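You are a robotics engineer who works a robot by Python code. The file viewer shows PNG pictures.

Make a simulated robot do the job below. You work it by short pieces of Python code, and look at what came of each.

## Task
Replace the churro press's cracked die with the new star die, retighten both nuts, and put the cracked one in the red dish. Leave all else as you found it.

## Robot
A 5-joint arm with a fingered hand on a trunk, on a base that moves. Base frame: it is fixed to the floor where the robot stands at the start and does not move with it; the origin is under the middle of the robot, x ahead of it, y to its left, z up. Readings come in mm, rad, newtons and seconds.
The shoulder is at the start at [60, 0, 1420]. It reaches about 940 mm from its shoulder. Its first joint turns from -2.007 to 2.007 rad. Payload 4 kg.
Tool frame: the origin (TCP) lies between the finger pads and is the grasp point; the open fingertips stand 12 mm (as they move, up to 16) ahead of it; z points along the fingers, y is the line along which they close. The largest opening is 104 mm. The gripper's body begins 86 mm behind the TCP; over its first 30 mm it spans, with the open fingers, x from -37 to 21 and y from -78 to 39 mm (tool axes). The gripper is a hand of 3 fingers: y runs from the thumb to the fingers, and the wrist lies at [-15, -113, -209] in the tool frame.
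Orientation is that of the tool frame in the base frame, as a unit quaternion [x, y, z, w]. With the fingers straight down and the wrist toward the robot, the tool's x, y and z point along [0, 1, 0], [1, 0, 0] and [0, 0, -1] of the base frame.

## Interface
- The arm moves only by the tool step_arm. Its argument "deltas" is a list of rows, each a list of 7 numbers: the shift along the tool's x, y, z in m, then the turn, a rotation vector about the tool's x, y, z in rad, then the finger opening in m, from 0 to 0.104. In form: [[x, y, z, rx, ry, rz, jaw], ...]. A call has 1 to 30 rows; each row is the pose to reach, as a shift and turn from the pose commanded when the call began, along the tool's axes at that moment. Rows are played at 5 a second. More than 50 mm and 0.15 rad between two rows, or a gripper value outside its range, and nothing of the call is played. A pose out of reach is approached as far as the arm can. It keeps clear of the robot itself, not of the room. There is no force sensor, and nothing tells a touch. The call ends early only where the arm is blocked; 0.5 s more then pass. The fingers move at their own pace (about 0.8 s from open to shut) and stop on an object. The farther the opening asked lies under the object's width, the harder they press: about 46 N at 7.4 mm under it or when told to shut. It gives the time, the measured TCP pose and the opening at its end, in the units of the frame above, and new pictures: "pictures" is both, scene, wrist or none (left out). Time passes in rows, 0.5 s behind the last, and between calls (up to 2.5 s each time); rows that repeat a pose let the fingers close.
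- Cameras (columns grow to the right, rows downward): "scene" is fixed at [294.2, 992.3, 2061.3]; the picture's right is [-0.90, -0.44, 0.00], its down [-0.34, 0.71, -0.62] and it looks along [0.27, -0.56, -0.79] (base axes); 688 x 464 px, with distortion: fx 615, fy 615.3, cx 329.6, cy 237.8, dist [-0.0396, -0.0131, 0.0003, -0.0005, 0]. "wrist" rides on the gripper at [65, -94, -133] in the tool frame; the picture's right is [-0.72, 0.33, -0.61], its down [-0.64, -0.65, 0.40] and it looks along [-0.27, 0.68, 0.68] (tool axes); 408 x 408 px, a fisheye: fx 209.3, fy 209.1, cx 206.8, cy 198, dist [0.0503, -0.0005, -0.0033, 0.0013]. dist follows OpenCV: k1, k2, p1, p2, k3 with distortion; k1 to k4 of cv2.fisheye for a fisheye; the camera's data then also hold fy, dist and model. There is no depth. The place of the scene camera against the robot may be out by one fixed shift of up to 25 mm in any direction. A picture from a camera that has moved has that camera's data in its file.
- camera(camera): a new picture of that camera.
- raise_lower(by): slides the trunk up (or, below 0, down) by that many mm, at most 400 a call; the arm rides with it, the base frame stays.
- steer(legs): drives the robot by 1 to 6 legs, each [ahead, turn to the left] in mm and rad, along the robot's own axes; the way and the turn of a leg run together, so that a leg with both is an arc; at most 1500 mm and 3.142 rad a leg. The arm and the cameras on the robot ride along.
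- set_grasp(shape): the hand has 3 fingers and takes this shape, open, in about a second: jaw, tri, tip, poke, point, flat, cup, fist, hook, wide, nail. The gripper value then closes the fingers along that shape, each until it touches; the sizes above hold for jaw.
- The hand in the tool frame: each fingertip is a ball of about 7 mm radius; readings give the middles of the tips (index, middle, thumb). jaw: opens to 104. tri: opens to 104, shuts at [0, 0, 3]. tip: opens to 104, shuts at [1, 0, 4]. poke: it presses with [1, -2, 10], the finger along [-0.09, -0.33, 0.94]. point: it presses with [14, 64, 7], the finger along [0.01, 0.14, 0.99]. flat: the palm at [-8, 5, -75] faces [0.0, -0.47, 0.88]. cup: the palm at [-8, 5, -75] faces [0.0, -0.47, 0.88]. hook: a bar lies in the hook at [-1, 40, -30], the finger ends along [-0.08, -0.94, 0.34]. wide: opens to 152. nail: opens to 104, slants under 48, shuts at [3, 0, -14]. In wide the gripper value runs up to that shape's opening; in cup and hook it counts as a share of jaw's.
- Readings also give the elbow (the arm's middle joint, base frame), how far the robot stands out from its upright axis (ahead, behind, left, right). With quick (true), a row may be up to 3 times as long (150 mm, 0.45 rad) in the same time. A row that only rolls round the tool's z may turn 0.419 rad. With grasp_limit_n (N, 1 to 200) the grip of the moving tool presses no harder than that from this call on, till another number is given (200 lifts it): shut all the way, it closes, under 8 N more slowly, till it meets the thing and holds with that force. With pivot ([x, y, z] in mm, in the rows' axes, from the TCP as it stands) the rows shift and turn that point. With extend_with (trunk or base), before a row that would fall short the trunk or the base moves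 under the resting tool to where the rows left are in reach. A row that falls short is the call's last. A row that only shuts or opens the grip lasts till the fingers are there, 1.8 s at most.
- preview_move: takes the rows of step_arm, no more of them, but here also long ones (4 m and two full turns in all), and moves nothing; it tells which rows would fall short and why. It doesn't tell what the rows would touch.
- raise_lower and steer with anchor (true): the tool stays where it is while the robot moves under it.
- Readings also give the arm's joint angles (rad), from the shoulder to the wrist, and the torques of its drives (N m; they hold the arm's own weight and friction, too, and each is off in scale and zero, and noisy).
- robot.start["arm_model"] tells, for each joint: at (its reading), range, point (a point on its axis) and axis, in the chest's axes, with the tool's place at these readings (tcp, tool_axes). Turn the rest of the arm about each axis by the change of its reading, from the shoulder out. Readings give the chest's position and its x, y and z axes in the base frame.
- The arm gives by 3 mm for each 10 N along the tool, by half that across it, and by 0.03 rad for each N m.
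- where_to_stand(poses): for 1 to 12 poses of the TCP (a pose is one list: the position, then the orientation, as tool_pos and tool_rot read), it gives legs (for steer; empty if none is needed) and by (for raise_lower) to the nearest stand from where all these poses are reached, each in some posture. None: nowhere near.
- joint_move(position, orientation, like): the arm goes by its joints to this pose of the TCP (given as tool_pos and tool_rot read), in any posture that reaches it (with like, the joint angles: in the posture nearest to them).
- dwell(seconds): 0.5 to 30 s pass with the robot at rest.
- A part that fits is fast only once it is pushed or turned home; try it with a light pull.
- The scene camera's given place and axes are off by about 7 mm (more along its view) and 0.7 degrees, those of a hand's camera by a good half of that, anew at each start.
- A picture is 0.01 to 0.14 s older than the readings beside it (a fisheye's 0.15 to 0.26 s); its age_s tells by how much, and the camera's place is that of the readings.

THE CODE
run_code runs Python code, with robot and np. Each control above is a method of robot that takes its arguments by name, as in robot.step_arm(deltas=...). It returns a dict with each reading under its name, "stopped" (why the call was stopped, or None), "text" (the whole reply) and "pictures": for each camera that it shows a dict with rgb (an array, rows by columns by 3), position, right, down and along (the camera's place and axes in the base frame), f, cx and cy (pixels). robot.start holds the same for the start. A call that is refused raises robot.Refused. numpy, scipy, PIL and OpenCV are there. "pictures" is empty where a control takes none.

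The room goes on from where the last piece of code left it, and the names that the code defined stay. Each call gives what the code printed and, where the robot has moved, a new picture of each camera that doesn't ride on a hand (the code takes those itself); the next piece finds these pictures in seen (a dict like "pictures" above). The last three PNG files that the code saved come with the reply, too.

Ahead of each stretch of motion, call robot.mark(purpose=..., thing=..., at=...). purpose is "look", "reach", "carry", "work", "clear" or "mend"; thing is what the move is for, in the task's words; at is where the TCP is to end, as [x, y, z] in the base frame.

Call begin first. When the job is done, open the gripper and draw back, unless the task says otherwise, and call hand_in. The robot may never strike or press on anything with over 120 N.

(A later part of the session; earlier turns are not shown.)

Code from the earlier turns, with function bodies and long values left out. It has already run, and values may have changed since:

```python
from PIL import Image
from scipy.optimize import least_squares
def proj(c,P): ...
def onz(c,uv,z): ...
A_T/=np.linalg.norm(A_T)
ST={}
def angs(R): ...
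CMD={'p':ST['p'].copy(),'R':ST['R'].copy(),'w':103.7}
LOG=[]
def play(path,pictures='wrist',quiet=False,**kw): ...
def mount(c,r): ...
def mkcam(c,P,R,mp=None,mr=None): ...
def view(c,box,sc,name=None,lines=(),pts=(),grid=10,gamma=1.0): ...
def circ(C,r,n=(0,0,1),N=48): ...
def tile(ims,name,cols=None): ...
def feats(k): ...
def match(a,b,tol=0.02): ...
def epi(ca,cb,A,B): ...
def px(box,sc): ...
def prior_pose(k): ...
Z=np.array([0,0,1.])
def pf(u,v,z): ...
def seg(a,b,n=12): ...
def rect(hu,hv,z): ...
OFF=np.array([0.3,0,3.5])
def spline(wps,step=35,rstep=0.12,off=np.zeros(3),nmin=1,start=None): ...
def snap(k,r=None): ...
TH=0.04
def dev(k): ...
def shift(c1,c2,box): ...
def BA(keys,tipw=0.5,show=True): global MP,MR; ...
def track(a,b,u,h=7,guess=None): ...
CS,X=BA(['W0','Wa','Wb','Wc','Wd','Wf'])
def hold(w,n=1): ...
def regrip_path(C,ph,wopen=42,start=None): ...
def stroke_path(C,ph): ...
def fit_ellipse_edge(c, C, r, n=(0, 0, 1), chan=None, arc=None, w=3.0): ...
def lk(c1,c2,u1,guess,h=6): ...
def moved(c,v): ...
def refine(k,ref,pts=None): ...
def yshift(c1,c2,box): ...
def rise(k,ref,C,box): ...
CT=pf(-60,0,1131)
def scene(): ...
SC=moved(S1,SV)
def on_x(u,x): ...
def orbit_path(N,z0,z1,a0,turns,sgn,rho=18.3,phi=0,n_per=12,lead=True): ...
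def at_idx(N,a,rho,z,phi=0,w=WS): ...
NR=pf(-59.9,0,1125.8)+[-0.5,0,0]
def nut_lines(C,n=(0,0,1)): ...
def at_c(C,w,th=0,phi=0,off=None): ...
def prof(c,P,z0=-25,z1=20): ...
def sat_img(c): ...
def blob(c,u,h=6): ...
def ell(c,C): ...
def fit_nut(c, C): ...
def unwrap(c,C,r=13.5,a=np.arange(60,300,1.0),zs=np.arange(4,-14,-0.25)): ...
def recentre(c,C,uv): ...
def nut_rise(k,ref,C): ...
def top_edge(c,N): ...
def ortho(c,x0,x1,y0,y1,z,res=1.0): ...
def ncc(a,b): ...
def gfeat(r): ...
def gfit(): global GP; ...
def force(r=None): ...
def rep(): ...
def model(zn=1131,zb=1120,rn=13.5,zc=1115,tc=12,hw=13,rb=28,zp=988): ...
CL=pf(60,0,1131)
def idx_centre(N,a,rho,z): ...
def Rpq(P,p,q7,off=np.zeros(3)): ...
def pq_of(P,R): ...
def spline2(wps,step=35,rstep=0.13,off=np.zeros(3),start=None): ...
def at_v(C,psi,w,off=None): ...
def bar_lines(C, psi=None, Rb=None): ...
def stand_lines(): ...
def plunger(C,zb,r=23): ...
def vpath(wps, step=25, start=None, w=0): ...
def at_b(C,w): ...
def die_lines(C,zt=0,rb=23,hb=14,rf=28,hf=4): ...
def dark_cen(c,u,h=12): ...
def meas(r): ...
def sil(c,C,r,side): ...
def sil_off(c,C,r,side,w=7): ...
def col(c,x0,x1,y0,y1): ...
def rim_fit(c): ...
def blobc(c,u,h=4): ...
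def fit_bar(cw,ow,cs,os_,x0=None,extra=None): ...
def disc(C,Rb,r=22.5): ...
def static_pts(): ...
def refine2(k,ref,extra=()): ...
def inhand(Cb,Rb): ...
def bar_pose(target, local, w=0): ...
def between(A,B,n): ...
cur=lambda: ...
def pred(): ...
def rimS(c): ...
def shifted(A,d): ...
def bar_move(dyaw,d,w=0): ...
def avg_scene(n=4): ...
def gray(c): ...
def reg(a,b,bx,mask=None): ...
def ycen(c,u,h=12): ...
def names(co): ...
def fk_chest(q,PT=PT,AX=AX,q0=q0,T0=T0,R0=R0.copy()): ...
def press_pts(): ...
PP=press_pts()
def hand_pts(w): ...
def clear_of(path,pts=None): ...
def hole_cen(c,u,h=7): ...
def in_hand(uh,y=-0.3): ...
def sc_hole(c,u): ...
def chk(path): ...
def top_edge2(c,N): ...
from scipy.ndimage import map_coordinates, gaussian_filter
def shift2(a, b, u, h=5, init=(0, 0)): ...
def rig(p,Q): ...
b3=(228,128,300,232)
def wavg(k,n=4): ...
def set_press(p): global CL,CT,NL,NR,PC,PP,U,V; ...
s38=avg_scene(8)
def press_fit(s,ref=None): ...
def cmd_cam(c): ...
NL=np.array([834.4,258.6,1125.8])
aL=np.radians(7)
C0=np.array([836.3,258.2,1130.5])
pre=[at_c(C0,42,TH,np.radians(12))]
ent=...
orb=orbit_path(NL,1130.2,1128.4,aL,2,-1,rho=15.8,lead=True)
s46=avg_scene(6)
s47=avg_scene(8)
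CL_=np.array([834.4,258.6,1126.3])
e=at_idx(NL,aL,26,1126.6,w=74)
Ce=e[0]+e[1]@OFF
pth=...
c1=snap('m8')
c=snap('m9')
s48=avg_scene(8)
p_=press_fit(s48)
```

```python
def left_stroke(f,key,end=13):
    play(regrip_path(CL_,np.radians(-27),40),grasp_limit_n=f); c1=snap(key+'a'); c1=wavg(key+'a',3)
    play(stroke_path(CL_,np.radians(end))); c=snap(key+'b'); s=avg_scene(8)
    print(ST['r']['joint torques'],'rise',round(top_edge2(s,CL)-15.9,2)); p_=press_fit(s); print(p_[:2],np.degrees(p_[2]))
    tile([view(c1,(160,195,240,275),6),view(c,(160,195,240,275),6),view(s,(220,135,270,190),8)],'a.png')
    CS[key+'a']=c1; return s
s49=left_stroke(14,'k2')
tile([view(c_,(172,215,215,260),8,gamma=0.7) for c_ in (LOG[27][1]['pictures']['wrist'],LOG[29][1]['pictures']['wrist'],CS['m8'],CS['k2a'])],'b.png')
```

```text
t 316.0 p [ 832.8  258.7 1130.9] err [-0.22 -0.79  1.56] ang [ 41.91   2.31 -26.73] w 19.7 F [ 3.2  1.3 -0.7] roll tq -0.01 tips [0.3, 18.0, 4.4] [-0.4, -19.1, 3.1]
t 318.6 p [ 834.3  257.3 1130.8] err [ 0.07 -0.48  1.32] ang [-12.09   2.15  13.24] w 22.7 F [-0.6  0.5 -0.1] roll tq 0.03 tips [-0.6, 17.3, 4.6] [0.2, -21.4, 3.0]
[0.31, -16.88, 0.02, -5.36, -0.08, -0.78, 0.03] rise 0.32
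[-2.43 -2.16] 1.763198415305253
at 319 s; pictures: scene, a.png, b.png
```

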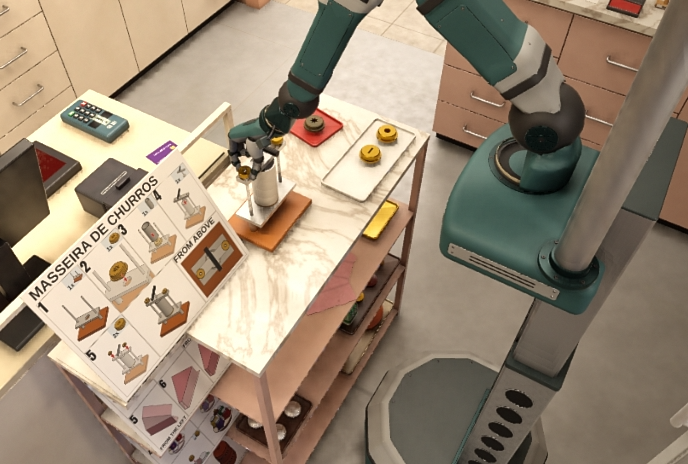

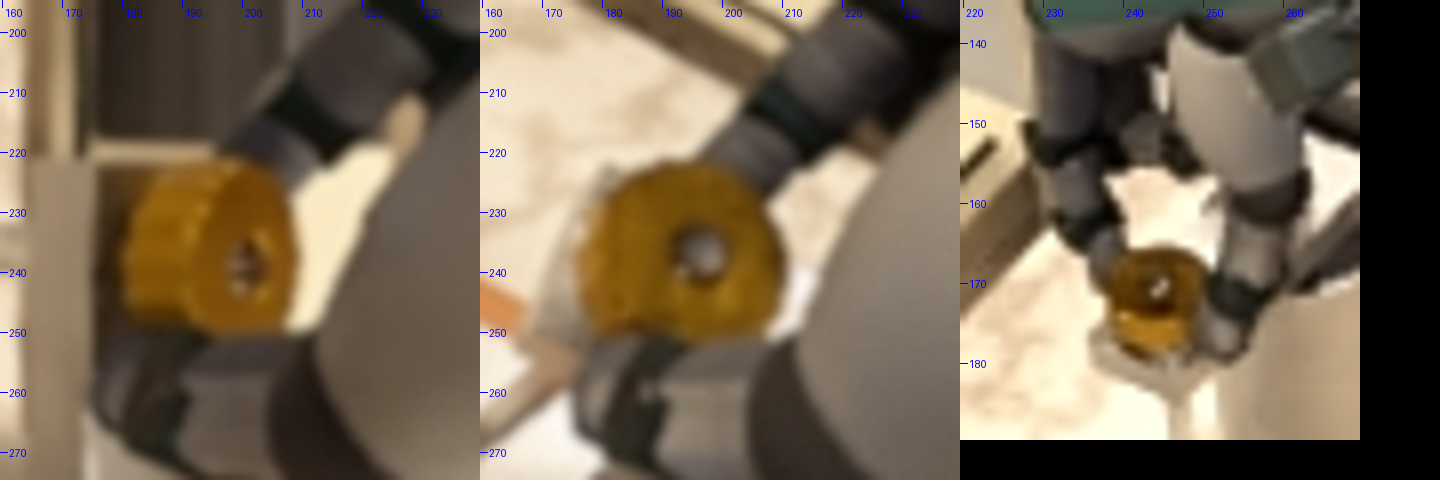

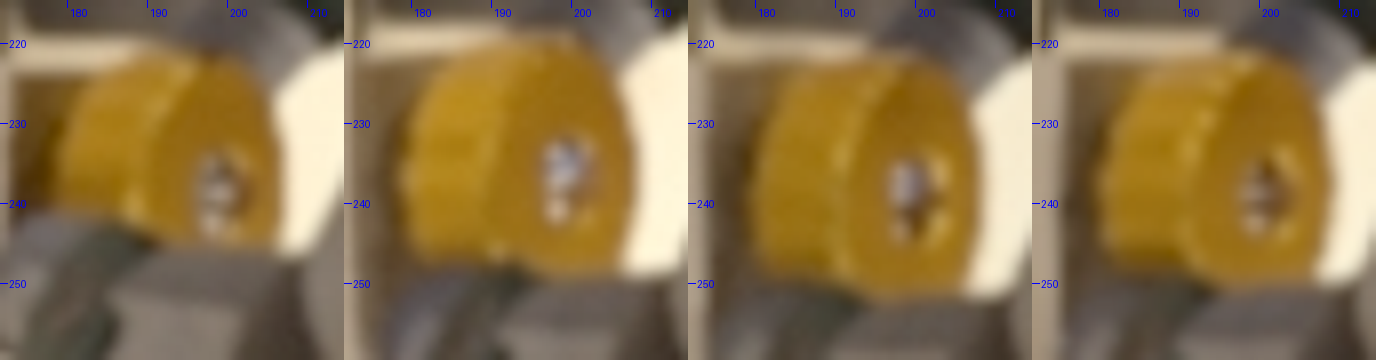

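```python
s50=left_stroke(15,'k3')
for s_ in (s49,s50): print([ (nm,shift2(s48,s_,u,h=h,init=(-1.5,0))[0].round(2)) for nm,u,h in (('barNL',(246.8,185.5),3),('nut',(244,169),5),('rodL',(251,214),4))])
```

```text
t 323.7 p [ 834.2  259.1 1131.2] err [ 0.44 -0.59  1.65] ang [ 41.81   2.28 -26.72] w 21.9 F [ 1.1  3.4 -0.4] roll tq -0.04 tips [-0.6, 18.1, 4.1] [1.4, -19.3, 2.6]
t 326.4 p [ 833.3  256.2 1130.4] err [-0.6  -1.02  0.65] ang [-12.17   2.23  13.16] w 22.2 F [ 0.8 -0.5  0.4] roll tq -0.05 tips [-0.6, 18.1, 4.1] [0.1, -19.8, 3.8]
[-0.33, -16.27, 0.19, -4.64, 0.02, -0.41, -0.05] rise 0.22
[-2.45 -2.24] 1.7450086320080878
[('barNL', array([-0.11, -0.13])), ('nut', array([0.17, 0.06])), ('rodL', array([ 0., -0.]))]
[('barNL', array([-0.13,  0.03])), ('nut', array([0.23, 0.15])), ('rodL', array([ 0., -0.]))]
at 326 s; pictures: scene, a.png
```

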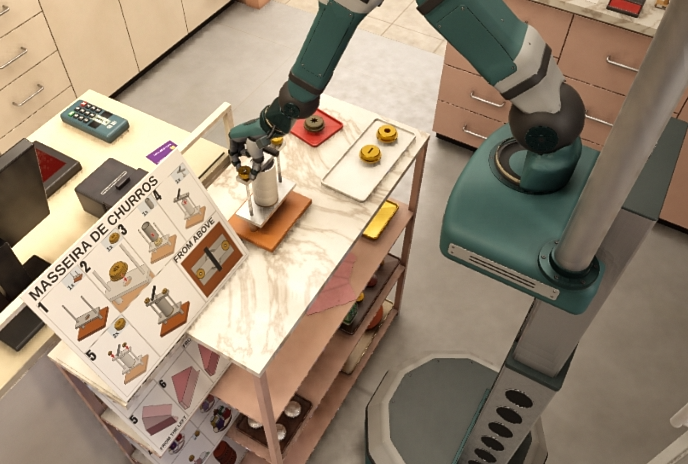

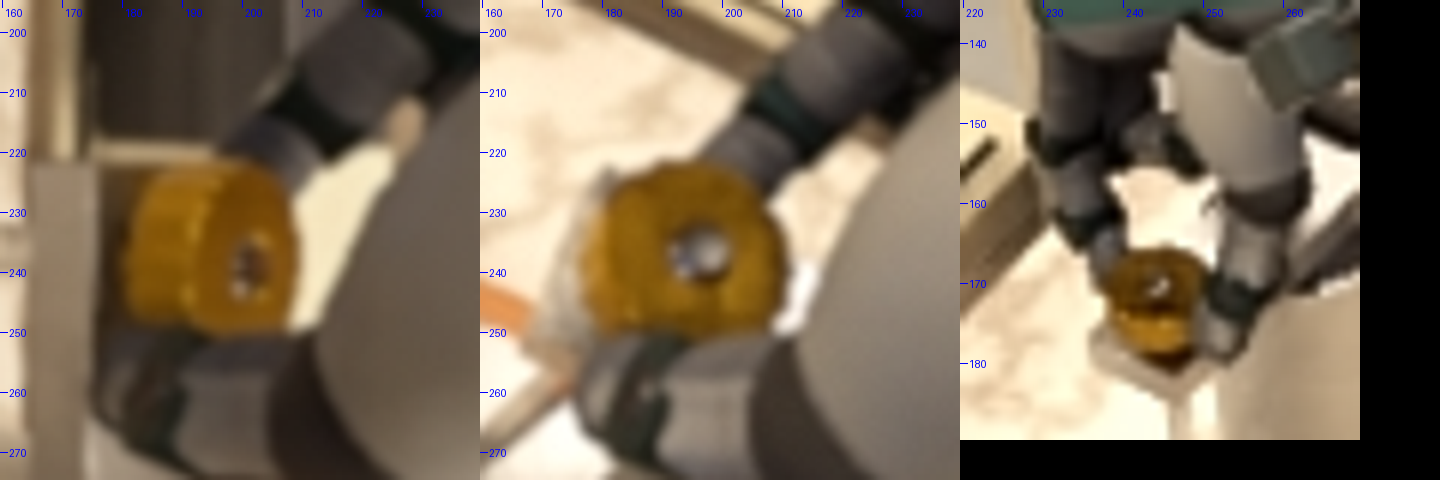

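```python
def resists():
    r=ST['r']; ft=r['fingertips']; return r['joint torques'][6]>0.14 or abs(ft[0][0]-ft[2][0])>3
SL=[]
for i in range(2):
    s_=left_stroke(16,'k%d'%(4+i)); SL.append(s_)
    print([ (nm,shift2(s48,s_,u,h=h,init=(-1.5,0))[0].round(2)) for nm,u,h in (('barNL',(246.8,185.5),3),('nut',(244,169),5),('rodL',(251,214),4))])
    if resists(): print('resists'); break
```

```text
t 331.3 p [ 833.4  259.5 1131.9] err [-0.03 -0.4   1.98] ang [ 41.83   2.18 -26.67] w 24.5 F [-2.3  2.2  3.3] roll tq -0.08 tips [-0.2, 18.9, 4.6] [1.2, -19.3, 2.6]
t 334.0 p [ 834.4  257.9 1131.2] err [0.47 0.43 1.75] ang [-12.06   2.45  13.05] w 23.0 F [-0.5  0.8 -1.9] roll tq 0.02 tips [0.2, 17.8, 3.6] [-1.1, -19.7, 3.1]
[0.48, -17.83, -0.25, -5.55, -0.04, -1.16, 0.02] rise 0.07
[-2.48 -2.21] 1.8074007738595201
[('barNL', array([-0.1,  0.1])), ('nut', array([0.18, 0.13])), ('rodL', array([0.01, 0.01]))]
t 339.8 p [ 833.9  259.  1130.6] err [ 0.5  -0.64  1.14] ang [ 41.98   2.01 -26.84] w 23.6 F [-0.2  1.3  3.2] roll tq -0.04 tips [0.2, 19.1, 4.1] [0.1, -19.7, 3.4]
t 342.5 p [ 833.7  257.1 1129.8] err [-0.27 -0.01  0.46] ang [-12.15   2.39  13.15] w 23.1 F [-1.6  0.2 -0.6] roll tq -0.01 tips [-0.6, 17.8, 3.6] [0.1, -19.7, 3.4]
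[0.24, -17.48, 0.11, -6.17, -0.04, -0.95, -0.01] rise -0.01
[-2.44 -2.26] 1.7721530636751037
[('barNL', array([-0.13,  0.08])), ('nut', array([0.22, 0.17])), ('rodL', array([ 0.  , -0.02]))]
at 343 s; pictures: scene, a.png
```

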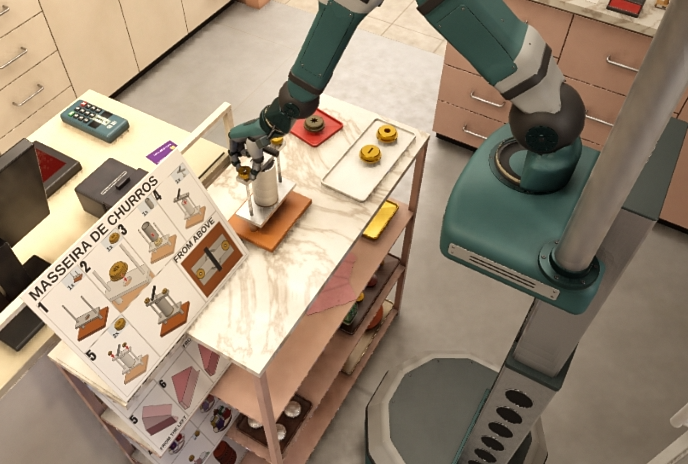

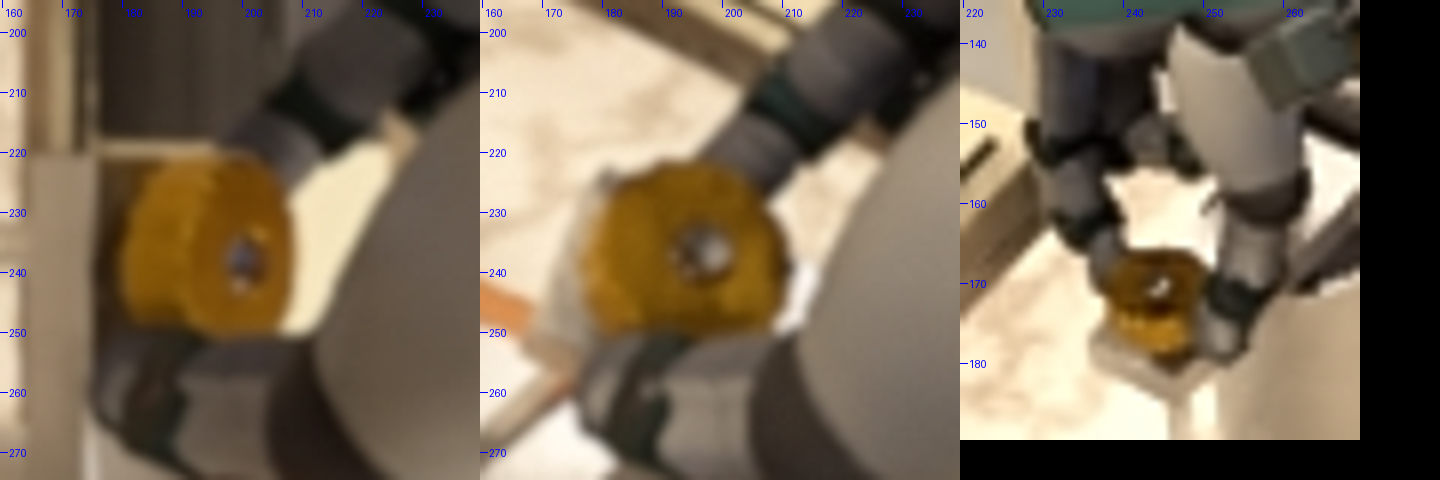

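```python
for i in range(2):
    s_=left_stroke(18,'k%d'%(6+i)); SL.append(s_)
    print([ (nm,shift2(s48,s_,u,h=h,init=(-1.5,0))[0].round(2)) for nm,u,h in (('barNL',(246.8,185.5),3),('nut',(244,169),5),('rodL',(251,214),4))])
    if resists(): print('resists'); break
tile([view(c_,(180,222,212,254),8,gamma=0.7) for c_ in (LOG[26][1]['pictures']['wrist'],CS['m9'],CS['k3b'],CS['k5b'],CS['k%db'%(6+i)])],'b.png')
```

```text
t 347.6 p [ 832.8  259.  1129.7] err [-0.27 -0.64  0.89] ang [ 42.02   2.28 -26.84] w 22.4 F [-0.8  0.9  1.9] roll tq -0.07 tips [0.1, 18.5, 4.4] [0.5, -17.9, 3.3]
t 350.2 p [ 832.5  257.6 1129.9] err [-0.98  0.2   0.08] ang [-12.1    2.06  13.17] w 22.1 F [-3.4  0.4 -1. ] roll tq 0.14 tips [0.6, 16.8, 2.6] [0.5, -18.9, 2.9]
[0.51, -18.22, 0.33, -7.06, 0.01, -1.47, 0.14] rise -0.13
[-2.38 -2.23] 1.8016218389529006
[('barNL', array([-0.11,  0.15])), ('nut', array([0.17, 0.28])), ('rodL', array([-0.  , -0.01]))]
t 355.3 p [ 834.9  257.7 1131.1] err [ 1.27 -1.72  1.46] ang [ 41.71   2.26 -26.71] w 24.3 F [0.4 0.7 3. ] roll tq 0.0 tips [1.0, 17.7, 4.2] [1.0, -19.4, 3.6]
t 358.0 p [ 834.2  257.2 1130. ] err [ 0.22 -0.46  0.68] ang [-12.18   2.16  13.25] w 23.1 F [-0.1 -0.8 -2.8] roll tq 0.14 tips [0.6, 16.6, 3.0] [1.4, -20.7, 2.4]
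[-0.41, -18.27, 0.19, -6.07, -0.06, -0.94, 0.14] rise -0.08
[-2.36 -2.18] 1.8064459716557943
[('barNL', array([-0.08,  0.26])), ('nut', array([0.36, 0.29])), ('rodL', array([-0.  , -0.05]))]
at 358 s; pictures: scene, a.png, b.png
```

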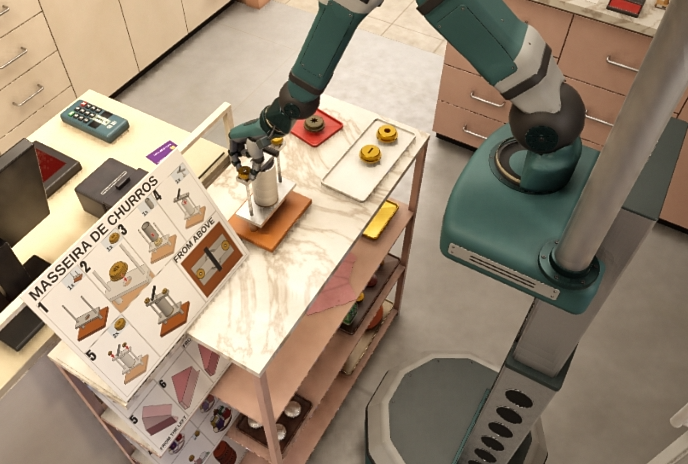

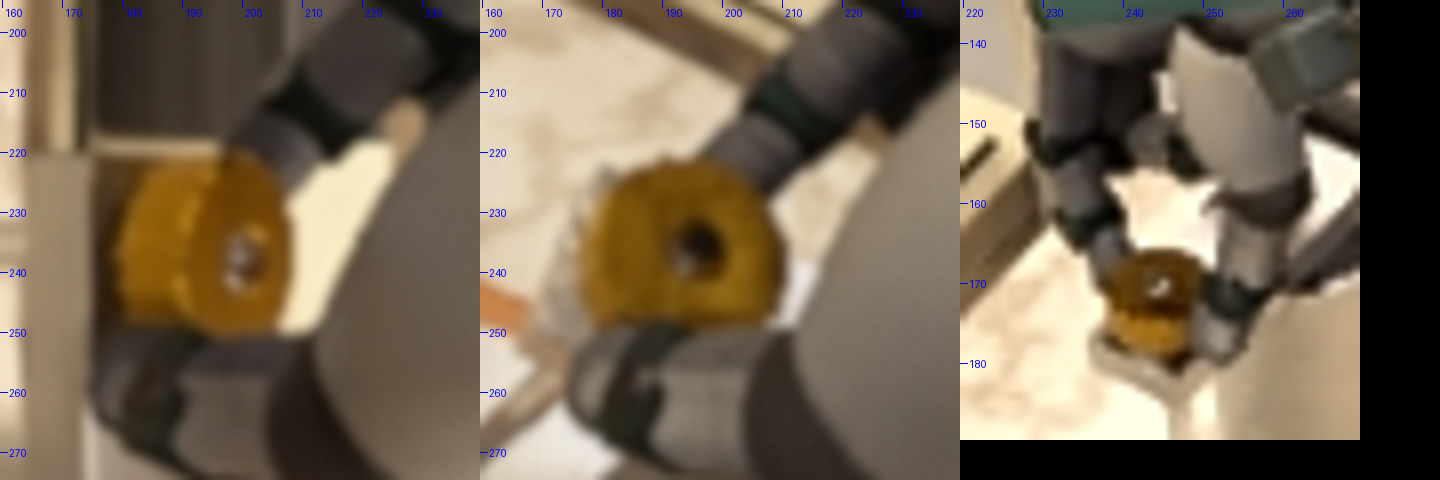

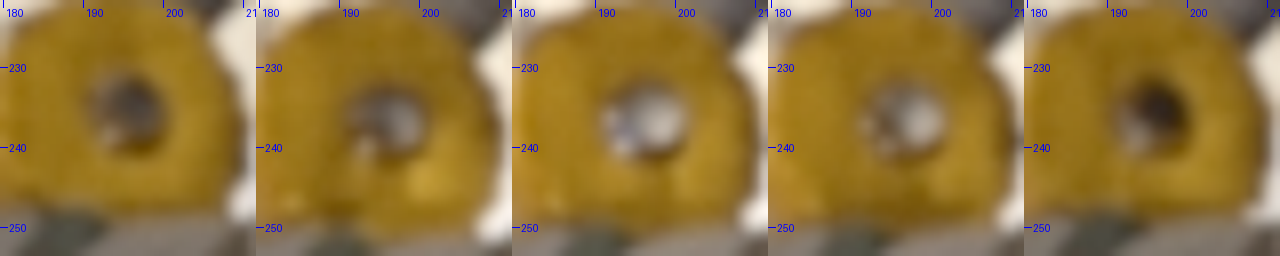

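```python
s_=left_stroke(23,'k8'); SL.append(s_)
print([ (nm,shift2(s48,s_,u,h=h,init=(-1.5,0))[0].round(2)) for nm,u,h in (('barNL',(246.8,185.5),3),('nut',(244,169),5),('rodL',(251,214),4))])
tile([view(CS[k],(176,218,216,256),8,gamma=0.7) for k in ('k6a','k7a','k8a')]+[view(CS[k],(174,218,214,256),8,gamma=0.7) for k in ('k6b','k7b','k8b')],'b.png',cols=3)
```

```text
t 363.1 p [ 834.7  260.9 1130. ] err [0.79 0.32 0.42] ang [ 42.05   2.14 -26.89] w 25.5 F [0.5 1.4 0.2] roll tq -0.06 tips [0.2, 18.2, 3.7] [1.4, -20.7, 2.4]
t 365.8 p [ 835.9  260.9 1129.8] err [1.1  3.22 0.71] ang [-11.77   2.17  13.01] w 21.6 F [ 2.7 -1.1 -2. ] roll tq 0.35 tips [-0.3, 15.4, 2.3] [-4.5, -19.6, 2.6]
[-0.8, -17.09, -0.02, -4.44, 0.01, -0.31, 0.35] rise -0.22
[-2.41 -2.21] 1.7938915623091214
[('barNL', array([-0.  ,  0.38])), ('nut', array([-0.46,  0.33])), ('rodL', array([0.02, 0.  ]))]
at 366 s; pictures: scene, a.png, b.png
```

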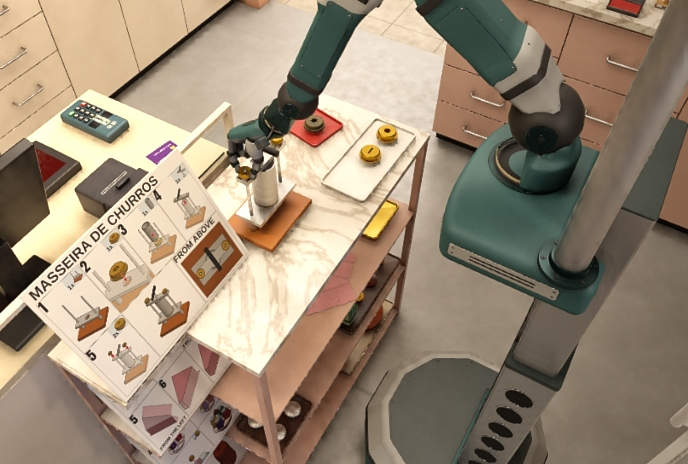

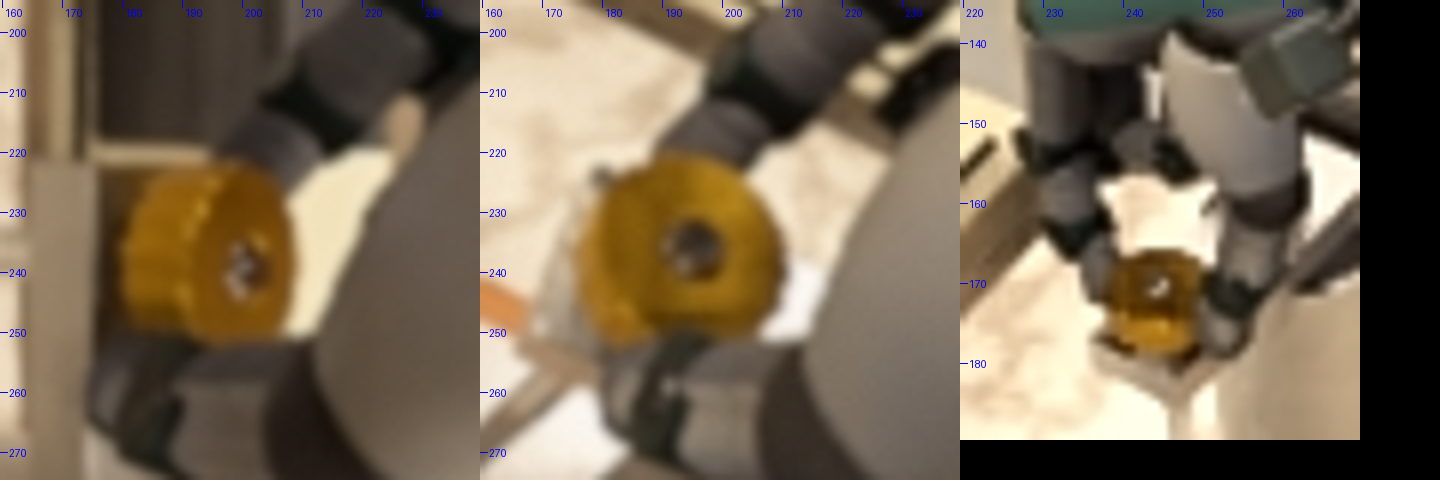

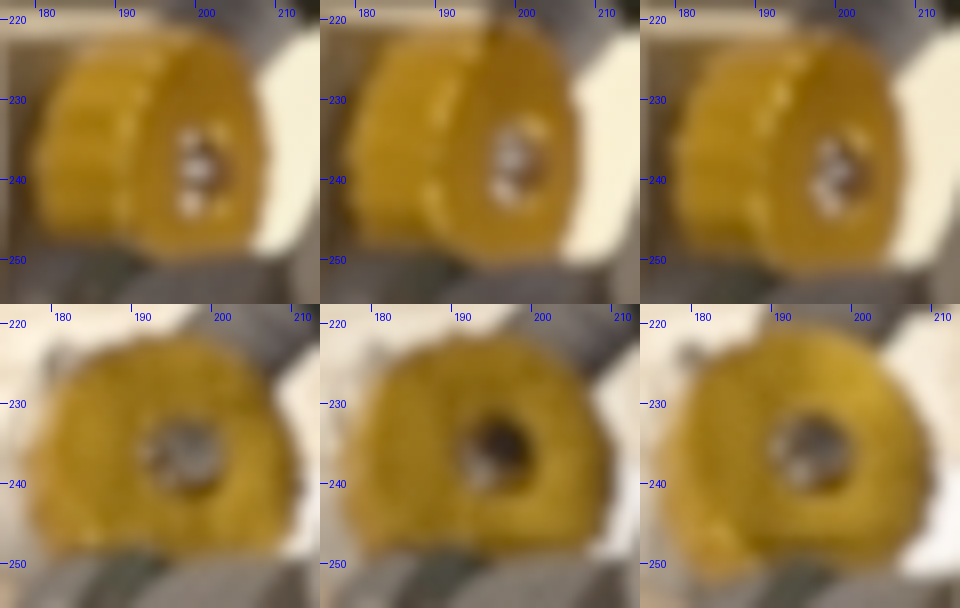

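```python
play(regrip_path(CL_,np.radians(-27),40),grasp_limit_n=26); snap('k9a'); CS['k9a']=wavg('k9a',3)
play(stroke_path(CL_,np.radians(-3)))
print(ST['r']['joint torques']); s51=avg_scene(8); snap('k9m'); p_=press_fit(s51); print(p_[:2],np.degrees(p_[2]))
tile([view(CS[k],(172,212,218,260),9,gamma=0.7) for k in ('k8a','k9a','k9m')],'a.png')
```

```text
t 370.5 p [ 833.6  258.4 1130.2] err [ 0.19 -0.41  0.49] ang [ 42.17   2.32 -26.82] w 23.6 F [-0.3  1.7  1.3] roll tq -0.01 tips [-0.2, 17.4, 4.1] [0.1, -18.6, 3.0]
t 372.4 p [ 836.1  257.2 1129.2] err [ 1.07 -0.51 -0.38] ang [11.23  2.31 -2.79] w 22.1 F [ 2.4 -7.3 -2.7] roll tq 0.41 tips [2.5, 16.2, 3.6] [-5.5, -18.1, 1.8]
[-4.14, -18.14, 0.34, -5.24, -0.03, -0.67, 0.41]
[-2.44 -2.19] 1.7817523058526987
at 372 s; pictures: scene, a.png
```

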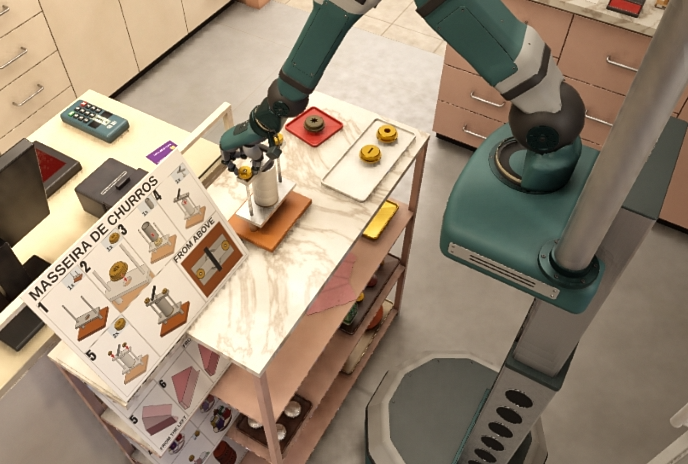

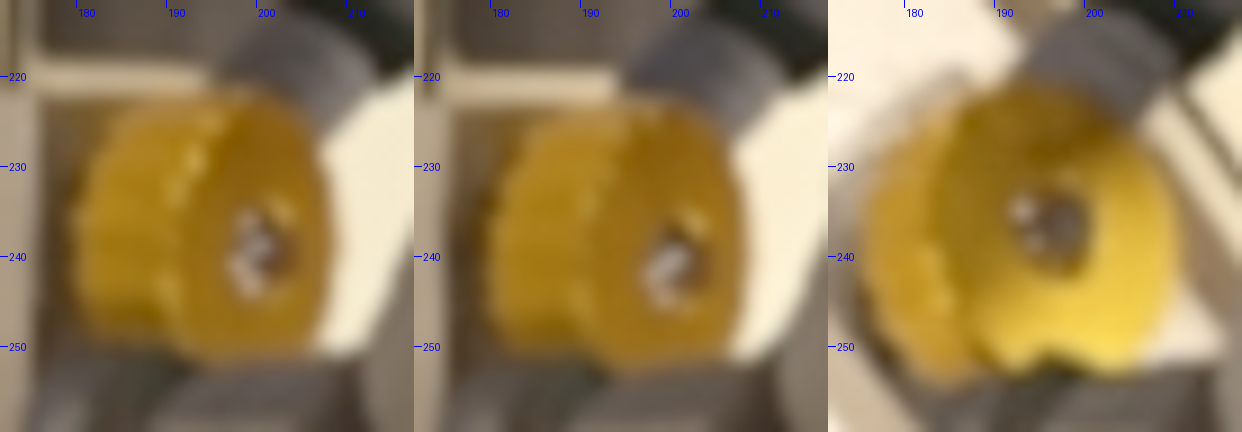

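```python
CR_=NR+[0,-0.4,0.4]
c0=CMD['p']+CMD['R']@OFF
pth=hold(42)+spline([(c0+[0,0,30],0.03,np.radians(-3),44),([832,225,1184],0.03,np.radians(-3),44),([827,168,1183],0.03,np.radians(-5),44),(CR_+[0,0,28],TH,np.radians(-10),44),(CR_+[0,0,6],TH,np.radians(-12),42),(CR_,TH,np.radians(-12),42)],off=OFF,step=18,start=(c0,TH,np.radians(-3),42))
print(len(pth),chk(pth),clear_of(pth,PP[:46]))
robot.mark(purpose='reach',thing='right nut',at=[float(v) for v in pth[-1][0]])
play(pth+[pth[-1]])
snap('r1'); CS['r1']=wavg('r1'); s52=avg_scene(8); p_=press_fit(s52); print(p_[:2],np.degrees(p_[2]))
print('right',top_edge2(s52,CT)-13.68,'left',top_edge2(s52,CL)-15.9)
for nm,u in dict(barNL=(246.8,185.5),hF=(243.4,139.3),nut=(276,139),foot=(271.7,205)).items(): print(nm,shift2(s38,s52,u,h=3 if nm=='barNL' else 5,init=(-1.5,0)))
tile([view(CS['n15'],(160,195,240,275),6),view(CS['r1'],(160,195,240,275),6)],'a.png')
tile([view(SC,b3,9),view(s52,(230,128,302,232),9)],'b.png')
```

```text
13 (21.5, 0.06) [41. 41. 43. 41. 32. 23. 17. 22. 34. 43. 40. 35. 30.]
t 376.2 p [ 825.3  141.8 1128.5] err [-0.18  1.51 -0.85] ang [ 11.78   2.05 -11.87] w 42.5 F [ 1.3 -0.5 -1.7] roll tq 0.03 tips [-0.1, 27.7, 4.3] [0.4, -28.9, 3.0]
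[-2.38 -2.14] 1.7883884308950437
right -0.8497555674632657 left 0.034614095381282795
barNL (array([-0.21,  0.2 ]), np.float64(0.19692426206830577))
hF (array([-0.38,  0.1 ]), np.float64(0.04455487838326156))
nut (array([-0.02, -0.08]), np.float64(0.1062093223487943))
foot (array([-0.31,  0.33]), np.float64(0.09724951040642815))
at 376 s; pictures: scene, a.png, b.png
```

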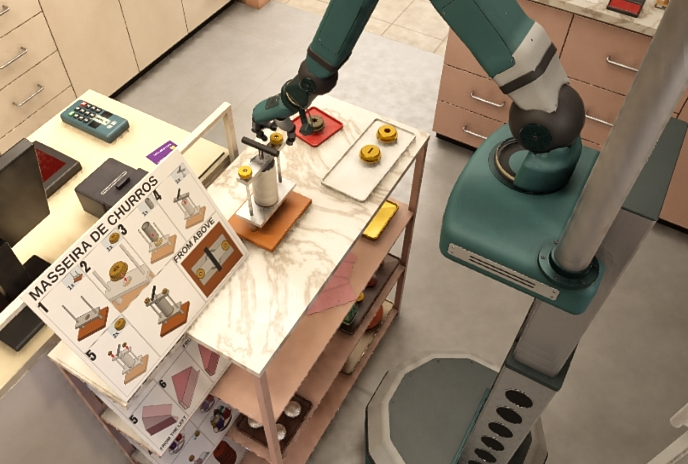

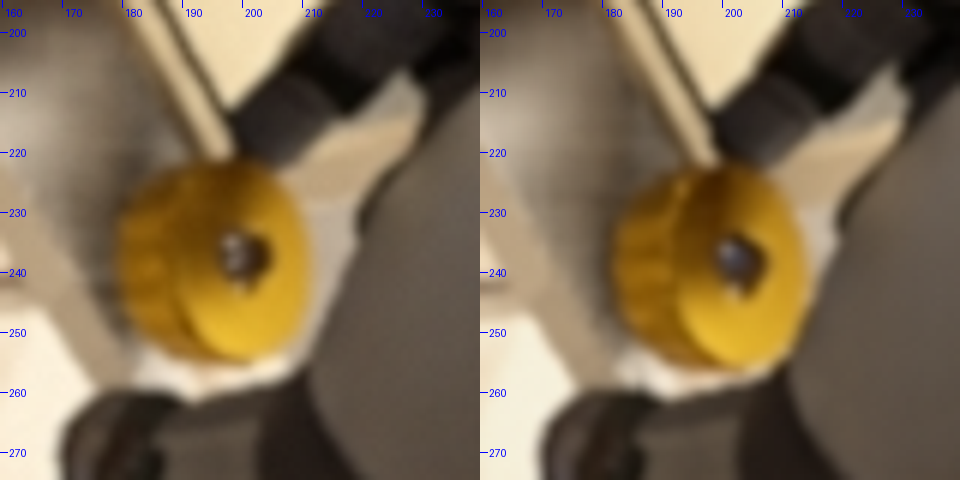

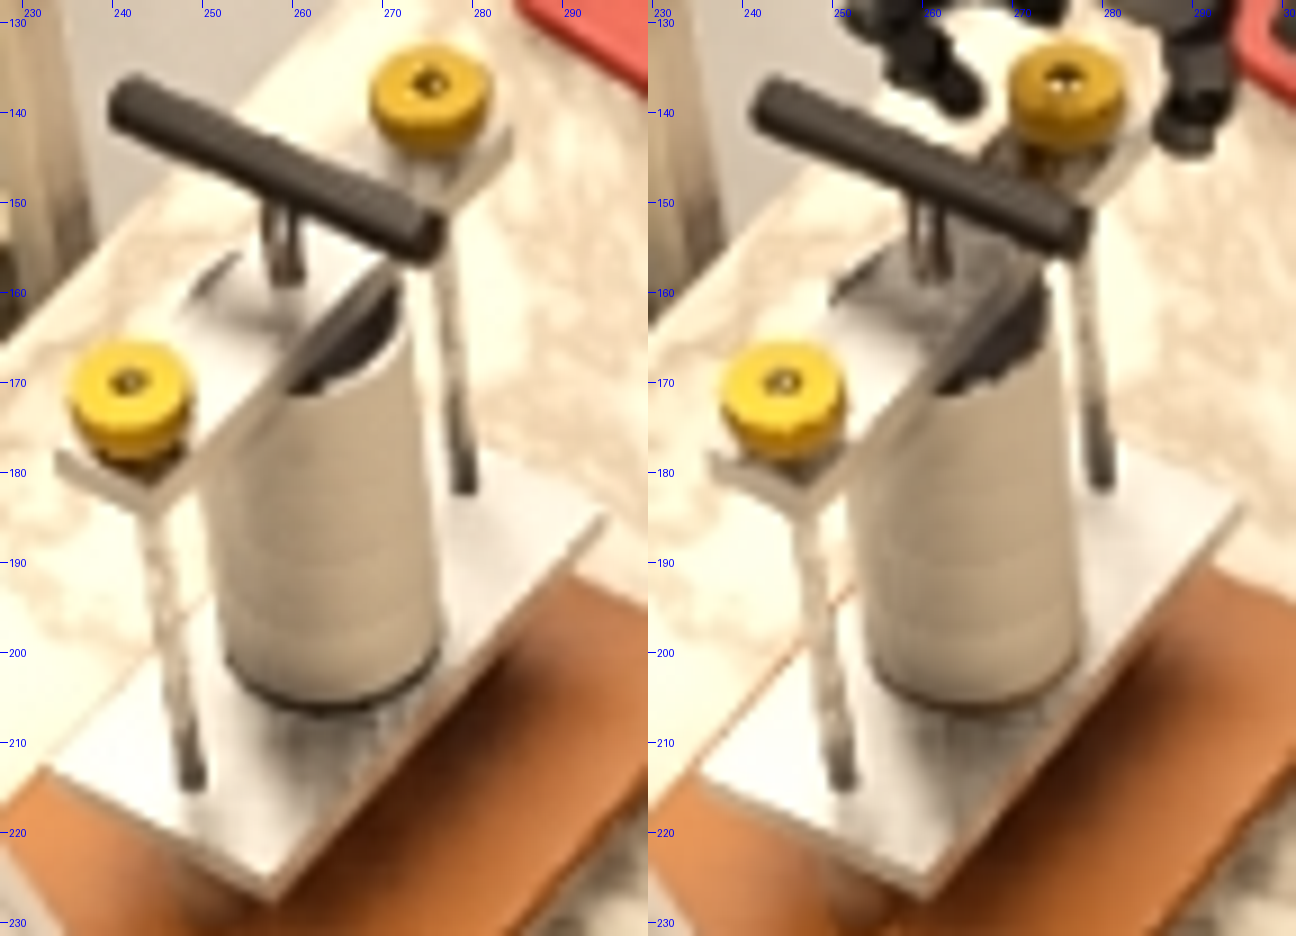

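```python
CR_=NR+[0,-0.9,1.0]
robot.mark(purpose='work',thing='right nut',at=[float(v) for v in at_c(CR_,0,TH,np.radians(12))[0]])
play([at_c(CR_,0,TH,np.radians(-12))],grasp_limit_n=26); snap('r2')
play(stroke_path(CR_,np.radians(10)))
print(ST['r']['joint torques']); s53=avg_scene(8); snap('r3'); p_=press_fit(s53); print(p_[:2],np.degrees(p_[2]))
tile([view(CS[k],(170,212,218,260),9,gamma=0.7) for k in ('r2','r3')],'a.png')
```

```text
t 376.8 p [ 824.4  139.8 1129.7] err [-0.67  0.98 -0.49] ang [ 11.78   2.05 -11.87] w 30.3 F [-0.3  0.5 -0.1] roll tq 0.01 tips [-0.1, 22.1, 4.2] [-0.3, -22.7, 3.2]
t 378.5 p [ 826.2  141.  1130.4] err [1.22 2.39 0.2 ] ang [-20.51   2.17  10.17] w 19.8 F [ 0.4  3.4 -3.6] roll tq 0.2 tips [2.6, 16.3, 4.1] [-5.7, -17.8, 1.7]
[1.79, -18.34, 0.04, -6.3, -0.02, -0.86, 0.2]
[-2.38 -2.21] 1.759705393938918
at 379 s; pictures: scene, a.png
```

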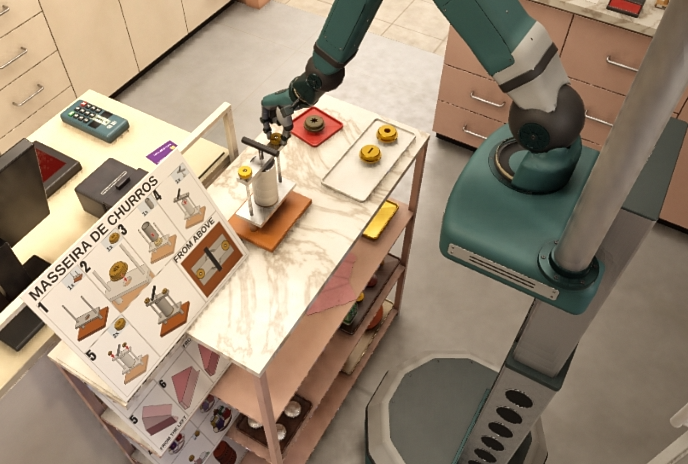

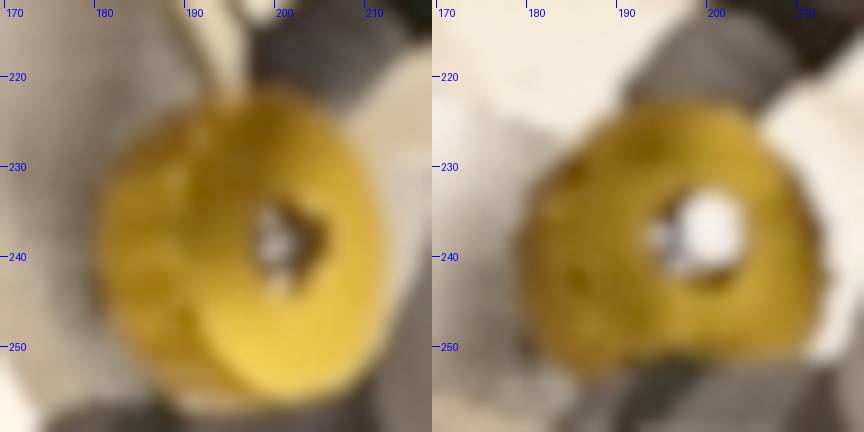

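```python
keys=['m8']+['k%da'%i for i in range(2,10)]
def yellow(c):
    a=c['rgb'].astype(float); return (a[...,0]-a[...,2])/(a.sum(-1)+30)
def align(cref,c,u,h=17):
    A=gaussian_filter(yellow(cref),1.0); B=gaussian_filter(yellow(c),1.0); yy,xx=np.mgrid[-h+3:h-7,-h:h+1]; xx=xx+u[0]; yy=yy+u[1]
    T=map_coordinates(A,[yy,xx],order=1)
    o=least_squares(lambda p:(map_coordinates(B,[yy+p[1]-10,xx+p[0]-10],order=3)*p[2]-T).ravel(),[10,10,1],diff_step=1e-3,loss='soft_l1',f_scale=0.02); return o.x[:2]-10
cref=CS['k5a']
# nut pose in the reference picture
Cn=onz(cref,np.array([199.3,238.2]),1131.0); print(Cn)
az=np.radians(np.arange(95,235,1.0)); strips=[]
for k in keys:
    c=CS[k]; d=align(cref,c,(194,236)); rows=[]
    for z in np.arange(1,-11,-0.5):
        P_=Cn+np.c_[13.5*np.cos(az),13.5*np.sin(az),np.full(len(az),z)]; u=proj(cref,P_)+d
        rows.append(map_coordinates(c['rgb'][...,:2].astype(float).mean(-1),[u[:,1],u[:,0]],order=3))
    strips.append(np.array(rows)); print(k,d.round(2))
from scipy.ndimage import gaussian_filter1d
ims=[]
mean=np.mean(strips,0)
for s_ in strips:
    h_=s_/gaussian_filter1d(s_,9,axis=1)-1; ims.append(Image.fromarray(np.clip(128+1300*h_,0,255).astype(np.uint8)).resize((140*7,24*4),Image.BICUBIC).convert('RGB'))
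tile(ims,'a.png',cols=1)
view(cref,(172,212,218,260),14,'b.png',lines=[circ(Cn,13.5),circ(Cn-[0,0,11],13.5)],gamma=0.7)
```

```text
[ 837.27  258.56 1131.  ]
m8 [-0.34  0.8 ]
k2a [0.43 0.9 ]
k3a [0.68 1.04]
k4a [0.66 0.27]
k5a [0. 0.]
k6a [0.32 0.77]
k7a [-0.47 -0.29]
k8a [0.04 1.26]
k9a [-0.07  2.59]
at 379 s; pictures: a.png, b.png
```

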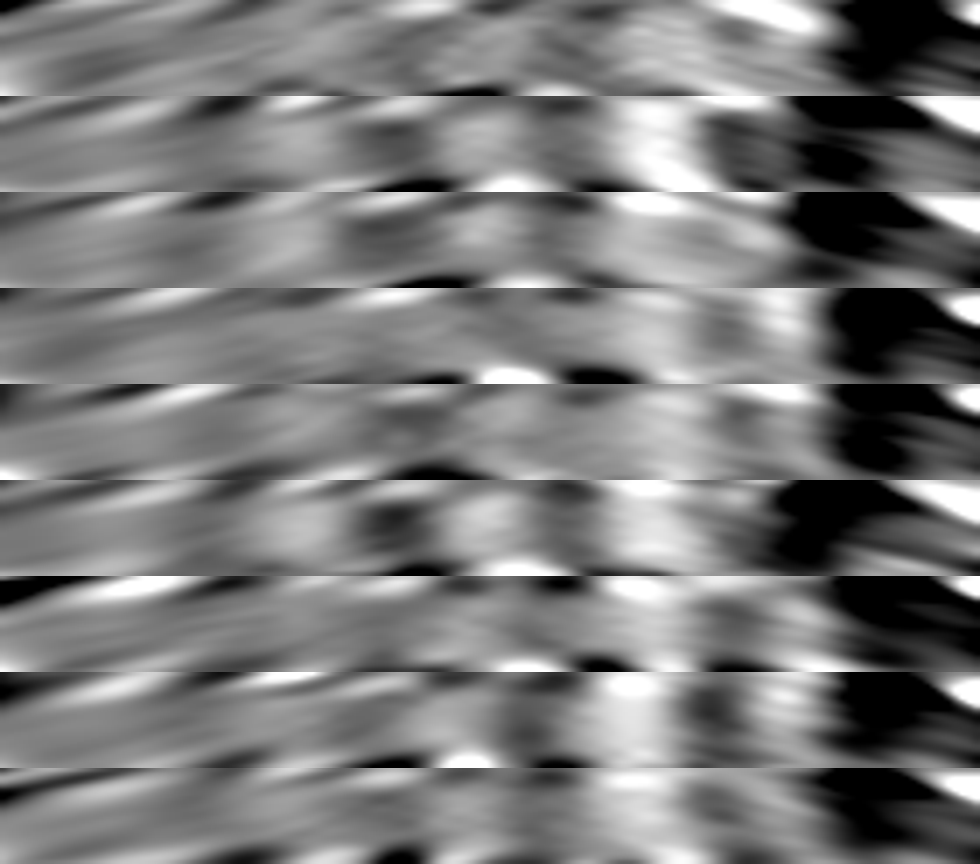

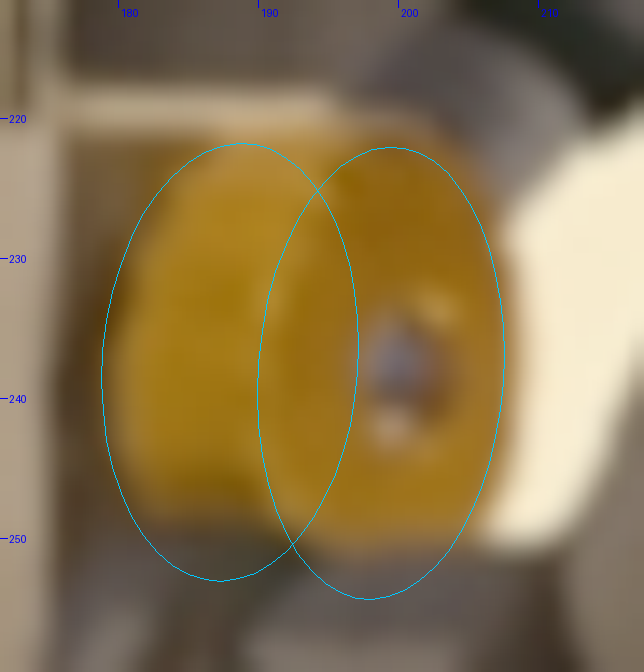

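```python
def wrench(r):
    t=np.array([r['joint torques'][i] for i in (0,1,3,5,6)]); t[1:4]-=GP[0](GP[1],gfeat(r))[0]
    q=np.array(r['joint angles']); p_,R_,pts=fk_chest(q); az=-q[0]; n=np.array([-np.sin(az),np.cos(az),0]); a7=R_@A_T; p_=p_+R_@OFF
    axs=[-Z,n,n,n,a7]
    t[4]-=G7@np.r_[1,R_[2]]
    J=np.array([np.r_[np.cross(a,p_-pt)/1000,a[2]] for a,pt in zip(axs,pts)]); w=1/np.array([0.4,0.5,0.25,0.12,0.04])
    return np.linalg.lstsq(J*w[:,None],-t*w,rcond=None)[0]
fr=[r for cm,r in LOG if r.get('shape')=='tip' and cm['w']>35 and cm['w']<70]
A_=np.array([np.r_[1,fk_chest(r['joint angles'])[1][2]] for r in fr]); b_=np.array([r['joint torques'][6] for r in fr])
G7=np.linalg.solve(A_.T@A_+np.diag([0.01,0.01,10,10]),A_.T@b_); print(G7,len(fr),np.std(b_-A_@G7),A_T)
for i,(cm,r) in enumerate(LOG):
    if r.get('shape')=='tip' and cm['w']==0 and cm['p'][2]>1120 and cm['p'][2]<1133:
        ft=r['fingertips']; print(i,r['clock'],'y',round(cm['p'][1]),'phi',round(np.degrees(angs(cm['R'])[2])),'F,Tz',wrench(r).round(2),'tips x',ft[0][0],ft[2][0])
```

```text
[ 0.    0.02 -0.    0.  ] 11 0.04323580295271515 [0.  0.6 0.8]
4 18.2 y 140 phi 44 F,Tz [ 0.3  -0.07 -0.55 -0.15] tips x 1.1 -0.2
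5 21.6 y 143 phi -13 F,Tz [-0.48  4.44 -2.37 -0.12] tips x -0.5 -2.6
6 27.3 y 140 phi 44 F,Tz [ 0.13 -2.65  1.11 -0.02] tips x -0.4 0.4
7 30.9 y 143 phi -13 F,Tz [ 11.74 -10.35   4.57  -0.52] tips x 13.0 -1.6
8 36.8 y 140 phi 44 F,Tz [ 0.48  3.2  -0.92  0.09] tips x 0.8 1.0
9 40.3 y 143 phi -13 F,Tz [-0.88 -0.85  1.9  -0.02] tips x 0.8 0.1
10 45.9 y 140 phi 44 F,Tz [-0.73  0.28 -0.2  -0.17] tips x 1.6 -0.3
13 57.2 y 142 phi 0 F,Tz [1.1  0.51 0.04 0.01] tips x 0.4 -0.6
15 62.2 y 140 phi 44 F,Tz [-0.91 -1.08  0.36 -0.09] tips x 1.1 -0.3
26 99.1 y 260 phi 13 F,Tz [-1.33 -2.97 -2.08 -0.19] tips x 3.0 1.7
27 101.8 y 262 phi -27 F,Tz [-0.51  3.35  0.71 -0.25] tips x -0.2 7.5
28 107.4 y 260 phi 13 F,Tz [-0.37  2.81 -0.2  -0.07] tips x 0.1 1.8
29 109.9 y 262 phi -27 F,Tz [ 1.95 -0.2   3.99 -0.21] tips x 2.8 0.7
88 247.8 y 143 phi 0 F,Tz [-1.13 -0.64  4.27 -0.01] tips x -0.1 0.0
89 250.3 y 141 phi 42 F,Tz [-0.45  0.78  2.98  0.09] tips x -0.1 0.0
95 272.4 y 140 phi -12 F,Tz [ 2.68  0.51 -2.4   0.14] tips x 0.4 0.5
96 274.4 y 138 phi 16 F,Tz [-1.31  0.25 -2.76  0.02] tips x 4.7 0.9
97 275.9 y 138 phi 43 F,Tz [-1.39  1.23 -5.09  0.1 ] tips x 3.3 3.0
103 291.1 y 259 phi 0 F,Tz [-3.38  0.72  5.13 -0.02] tips x -0.3 0.6
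104 292.3 y 257 phi 13 F,Tz [-3.58  0.02  4.75  0.05] tips x -0.3 -1.2
108 308.6 y 260 phi -27 F,Tz [-0.44  0.86  2.51 -0.05] tips x 0.1 -0.2
109 311.2 y 258 phi 13 F,Tz [ 0.16  1.66  0.46 -0.01] tips x 0.3 -0.4
110 316.0 y 260 phi -27 F,Tz [ 3.07  1.51 -0.69 -0.  ] tips x 0.3 -0.4
111 318.6 y 258 phi 13 F,Tz [-0.63  0.38 -0.07  0.03] tips x -0.6 0.2
112 323.7 y 260 phi -27 F,Tz [ 0.87  3.33 -0.43  0.1 ] tips x -0.6 1.4
113 326.4 y 258 phi 13 F,Tz [ 0.77 -0.34  0.42 -0.05] tips x -0.6 0.1
114 331.3 y 260 phi -27 F,Tz [-2.45  2.02  3.29  0.02] tips x -0.2 1.2
115 334.0 y 258 phi 13 F,Tz [-0.62  0.76 -1.86 -0.  ] tips x 0.2 -1.1
116 339.8 y 260 phi -27 F,Tz [-0.26  1.27  3.2  -0.02] tips x 0.2 0.1
117 342.5 y 258 phi 13 F,Tz [-1.58  0.19 -0.58 -0.06] tips x -0.6 0.1
118 347.6 y 260 phi -27 F,Tz [-0.91  0.87  1.91 -0.04] tips x 0.1 0.5
119 350.2 y 258 phi 13 F,Tz [-3.4   0.02 -0.98  0.08] tips x 0.6 0.5
120 355.3 y 260 phi -27 F,Tz [ 0.36  0.72  2.95 -0.  ] tips x 1.0 1.0
121 358.0 y 258 phi 13 F,Tz [ 0.02 -0.91 -2.79  0.07] tips x 0.6 1.4
122 363.1 y 260 phi -27 F,Tz [ 0.4   1.44  0.18 -0.02] tips x 0.2 1.4
123 365.8 y 258 phi 13 F,Tz [ 2.87 -1.56 -2.02  0.39] tips x -0.3 -4.5
124 370.5 y 260 phi -27 F,Tz [-0.4   1.52  1.3   0.06] tips x -0.2 0.1
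125 372.4 y 259 phi -3 F,Tz [ 2.97 -7.36 -2.65  0.13] tips x 2.5 -5.5
127 376.8 y 139 phi -12 F,Tz [-0.34  0.4  -0.09  0.04] tips x -0.1 -0.3
128 378.5 y 138 phi 10 F,Tz [ 0.16  2.84 -3.67  0.29] tips x 2.6 -5.7
at 379 s; pictures: none, as the robot has not moved
```

```python
play(stroke_path(CR_,np.radians(27)))
print(wrench(ST['r']).round(2),ST['r']['fingertips']); s54=avg_scene(8); snap('r4'); p_=press_fit(s54); print(p_[:2],np.degrees(p_[2]))
tile([view(CS[k],(165,205,225,265),8,gamma=0.7) for k in ('r3','r4')],'a.png')
```

```text
t 379.8 p [ 825.1  140.2 1129.4] err [1.24 2.82 0.09] ang [-40.11   2.1   27.12] w 20.1 F [-1.3 -1.3 -0.9] roll tq 0.27 tips [2.6, 18.6, 3.8] [-1.5, -18.9, 3.0]
[-1.18 -1.85 -0.85  0.24] [[2.6, 18.6, 3.8], [-7.4, -2.1, -59.2], [-1.5, -18.9, 3.0]]
[-2.36 -2.23] 1.8479135713144577
at 380 s; pictures: scene, a.png
```

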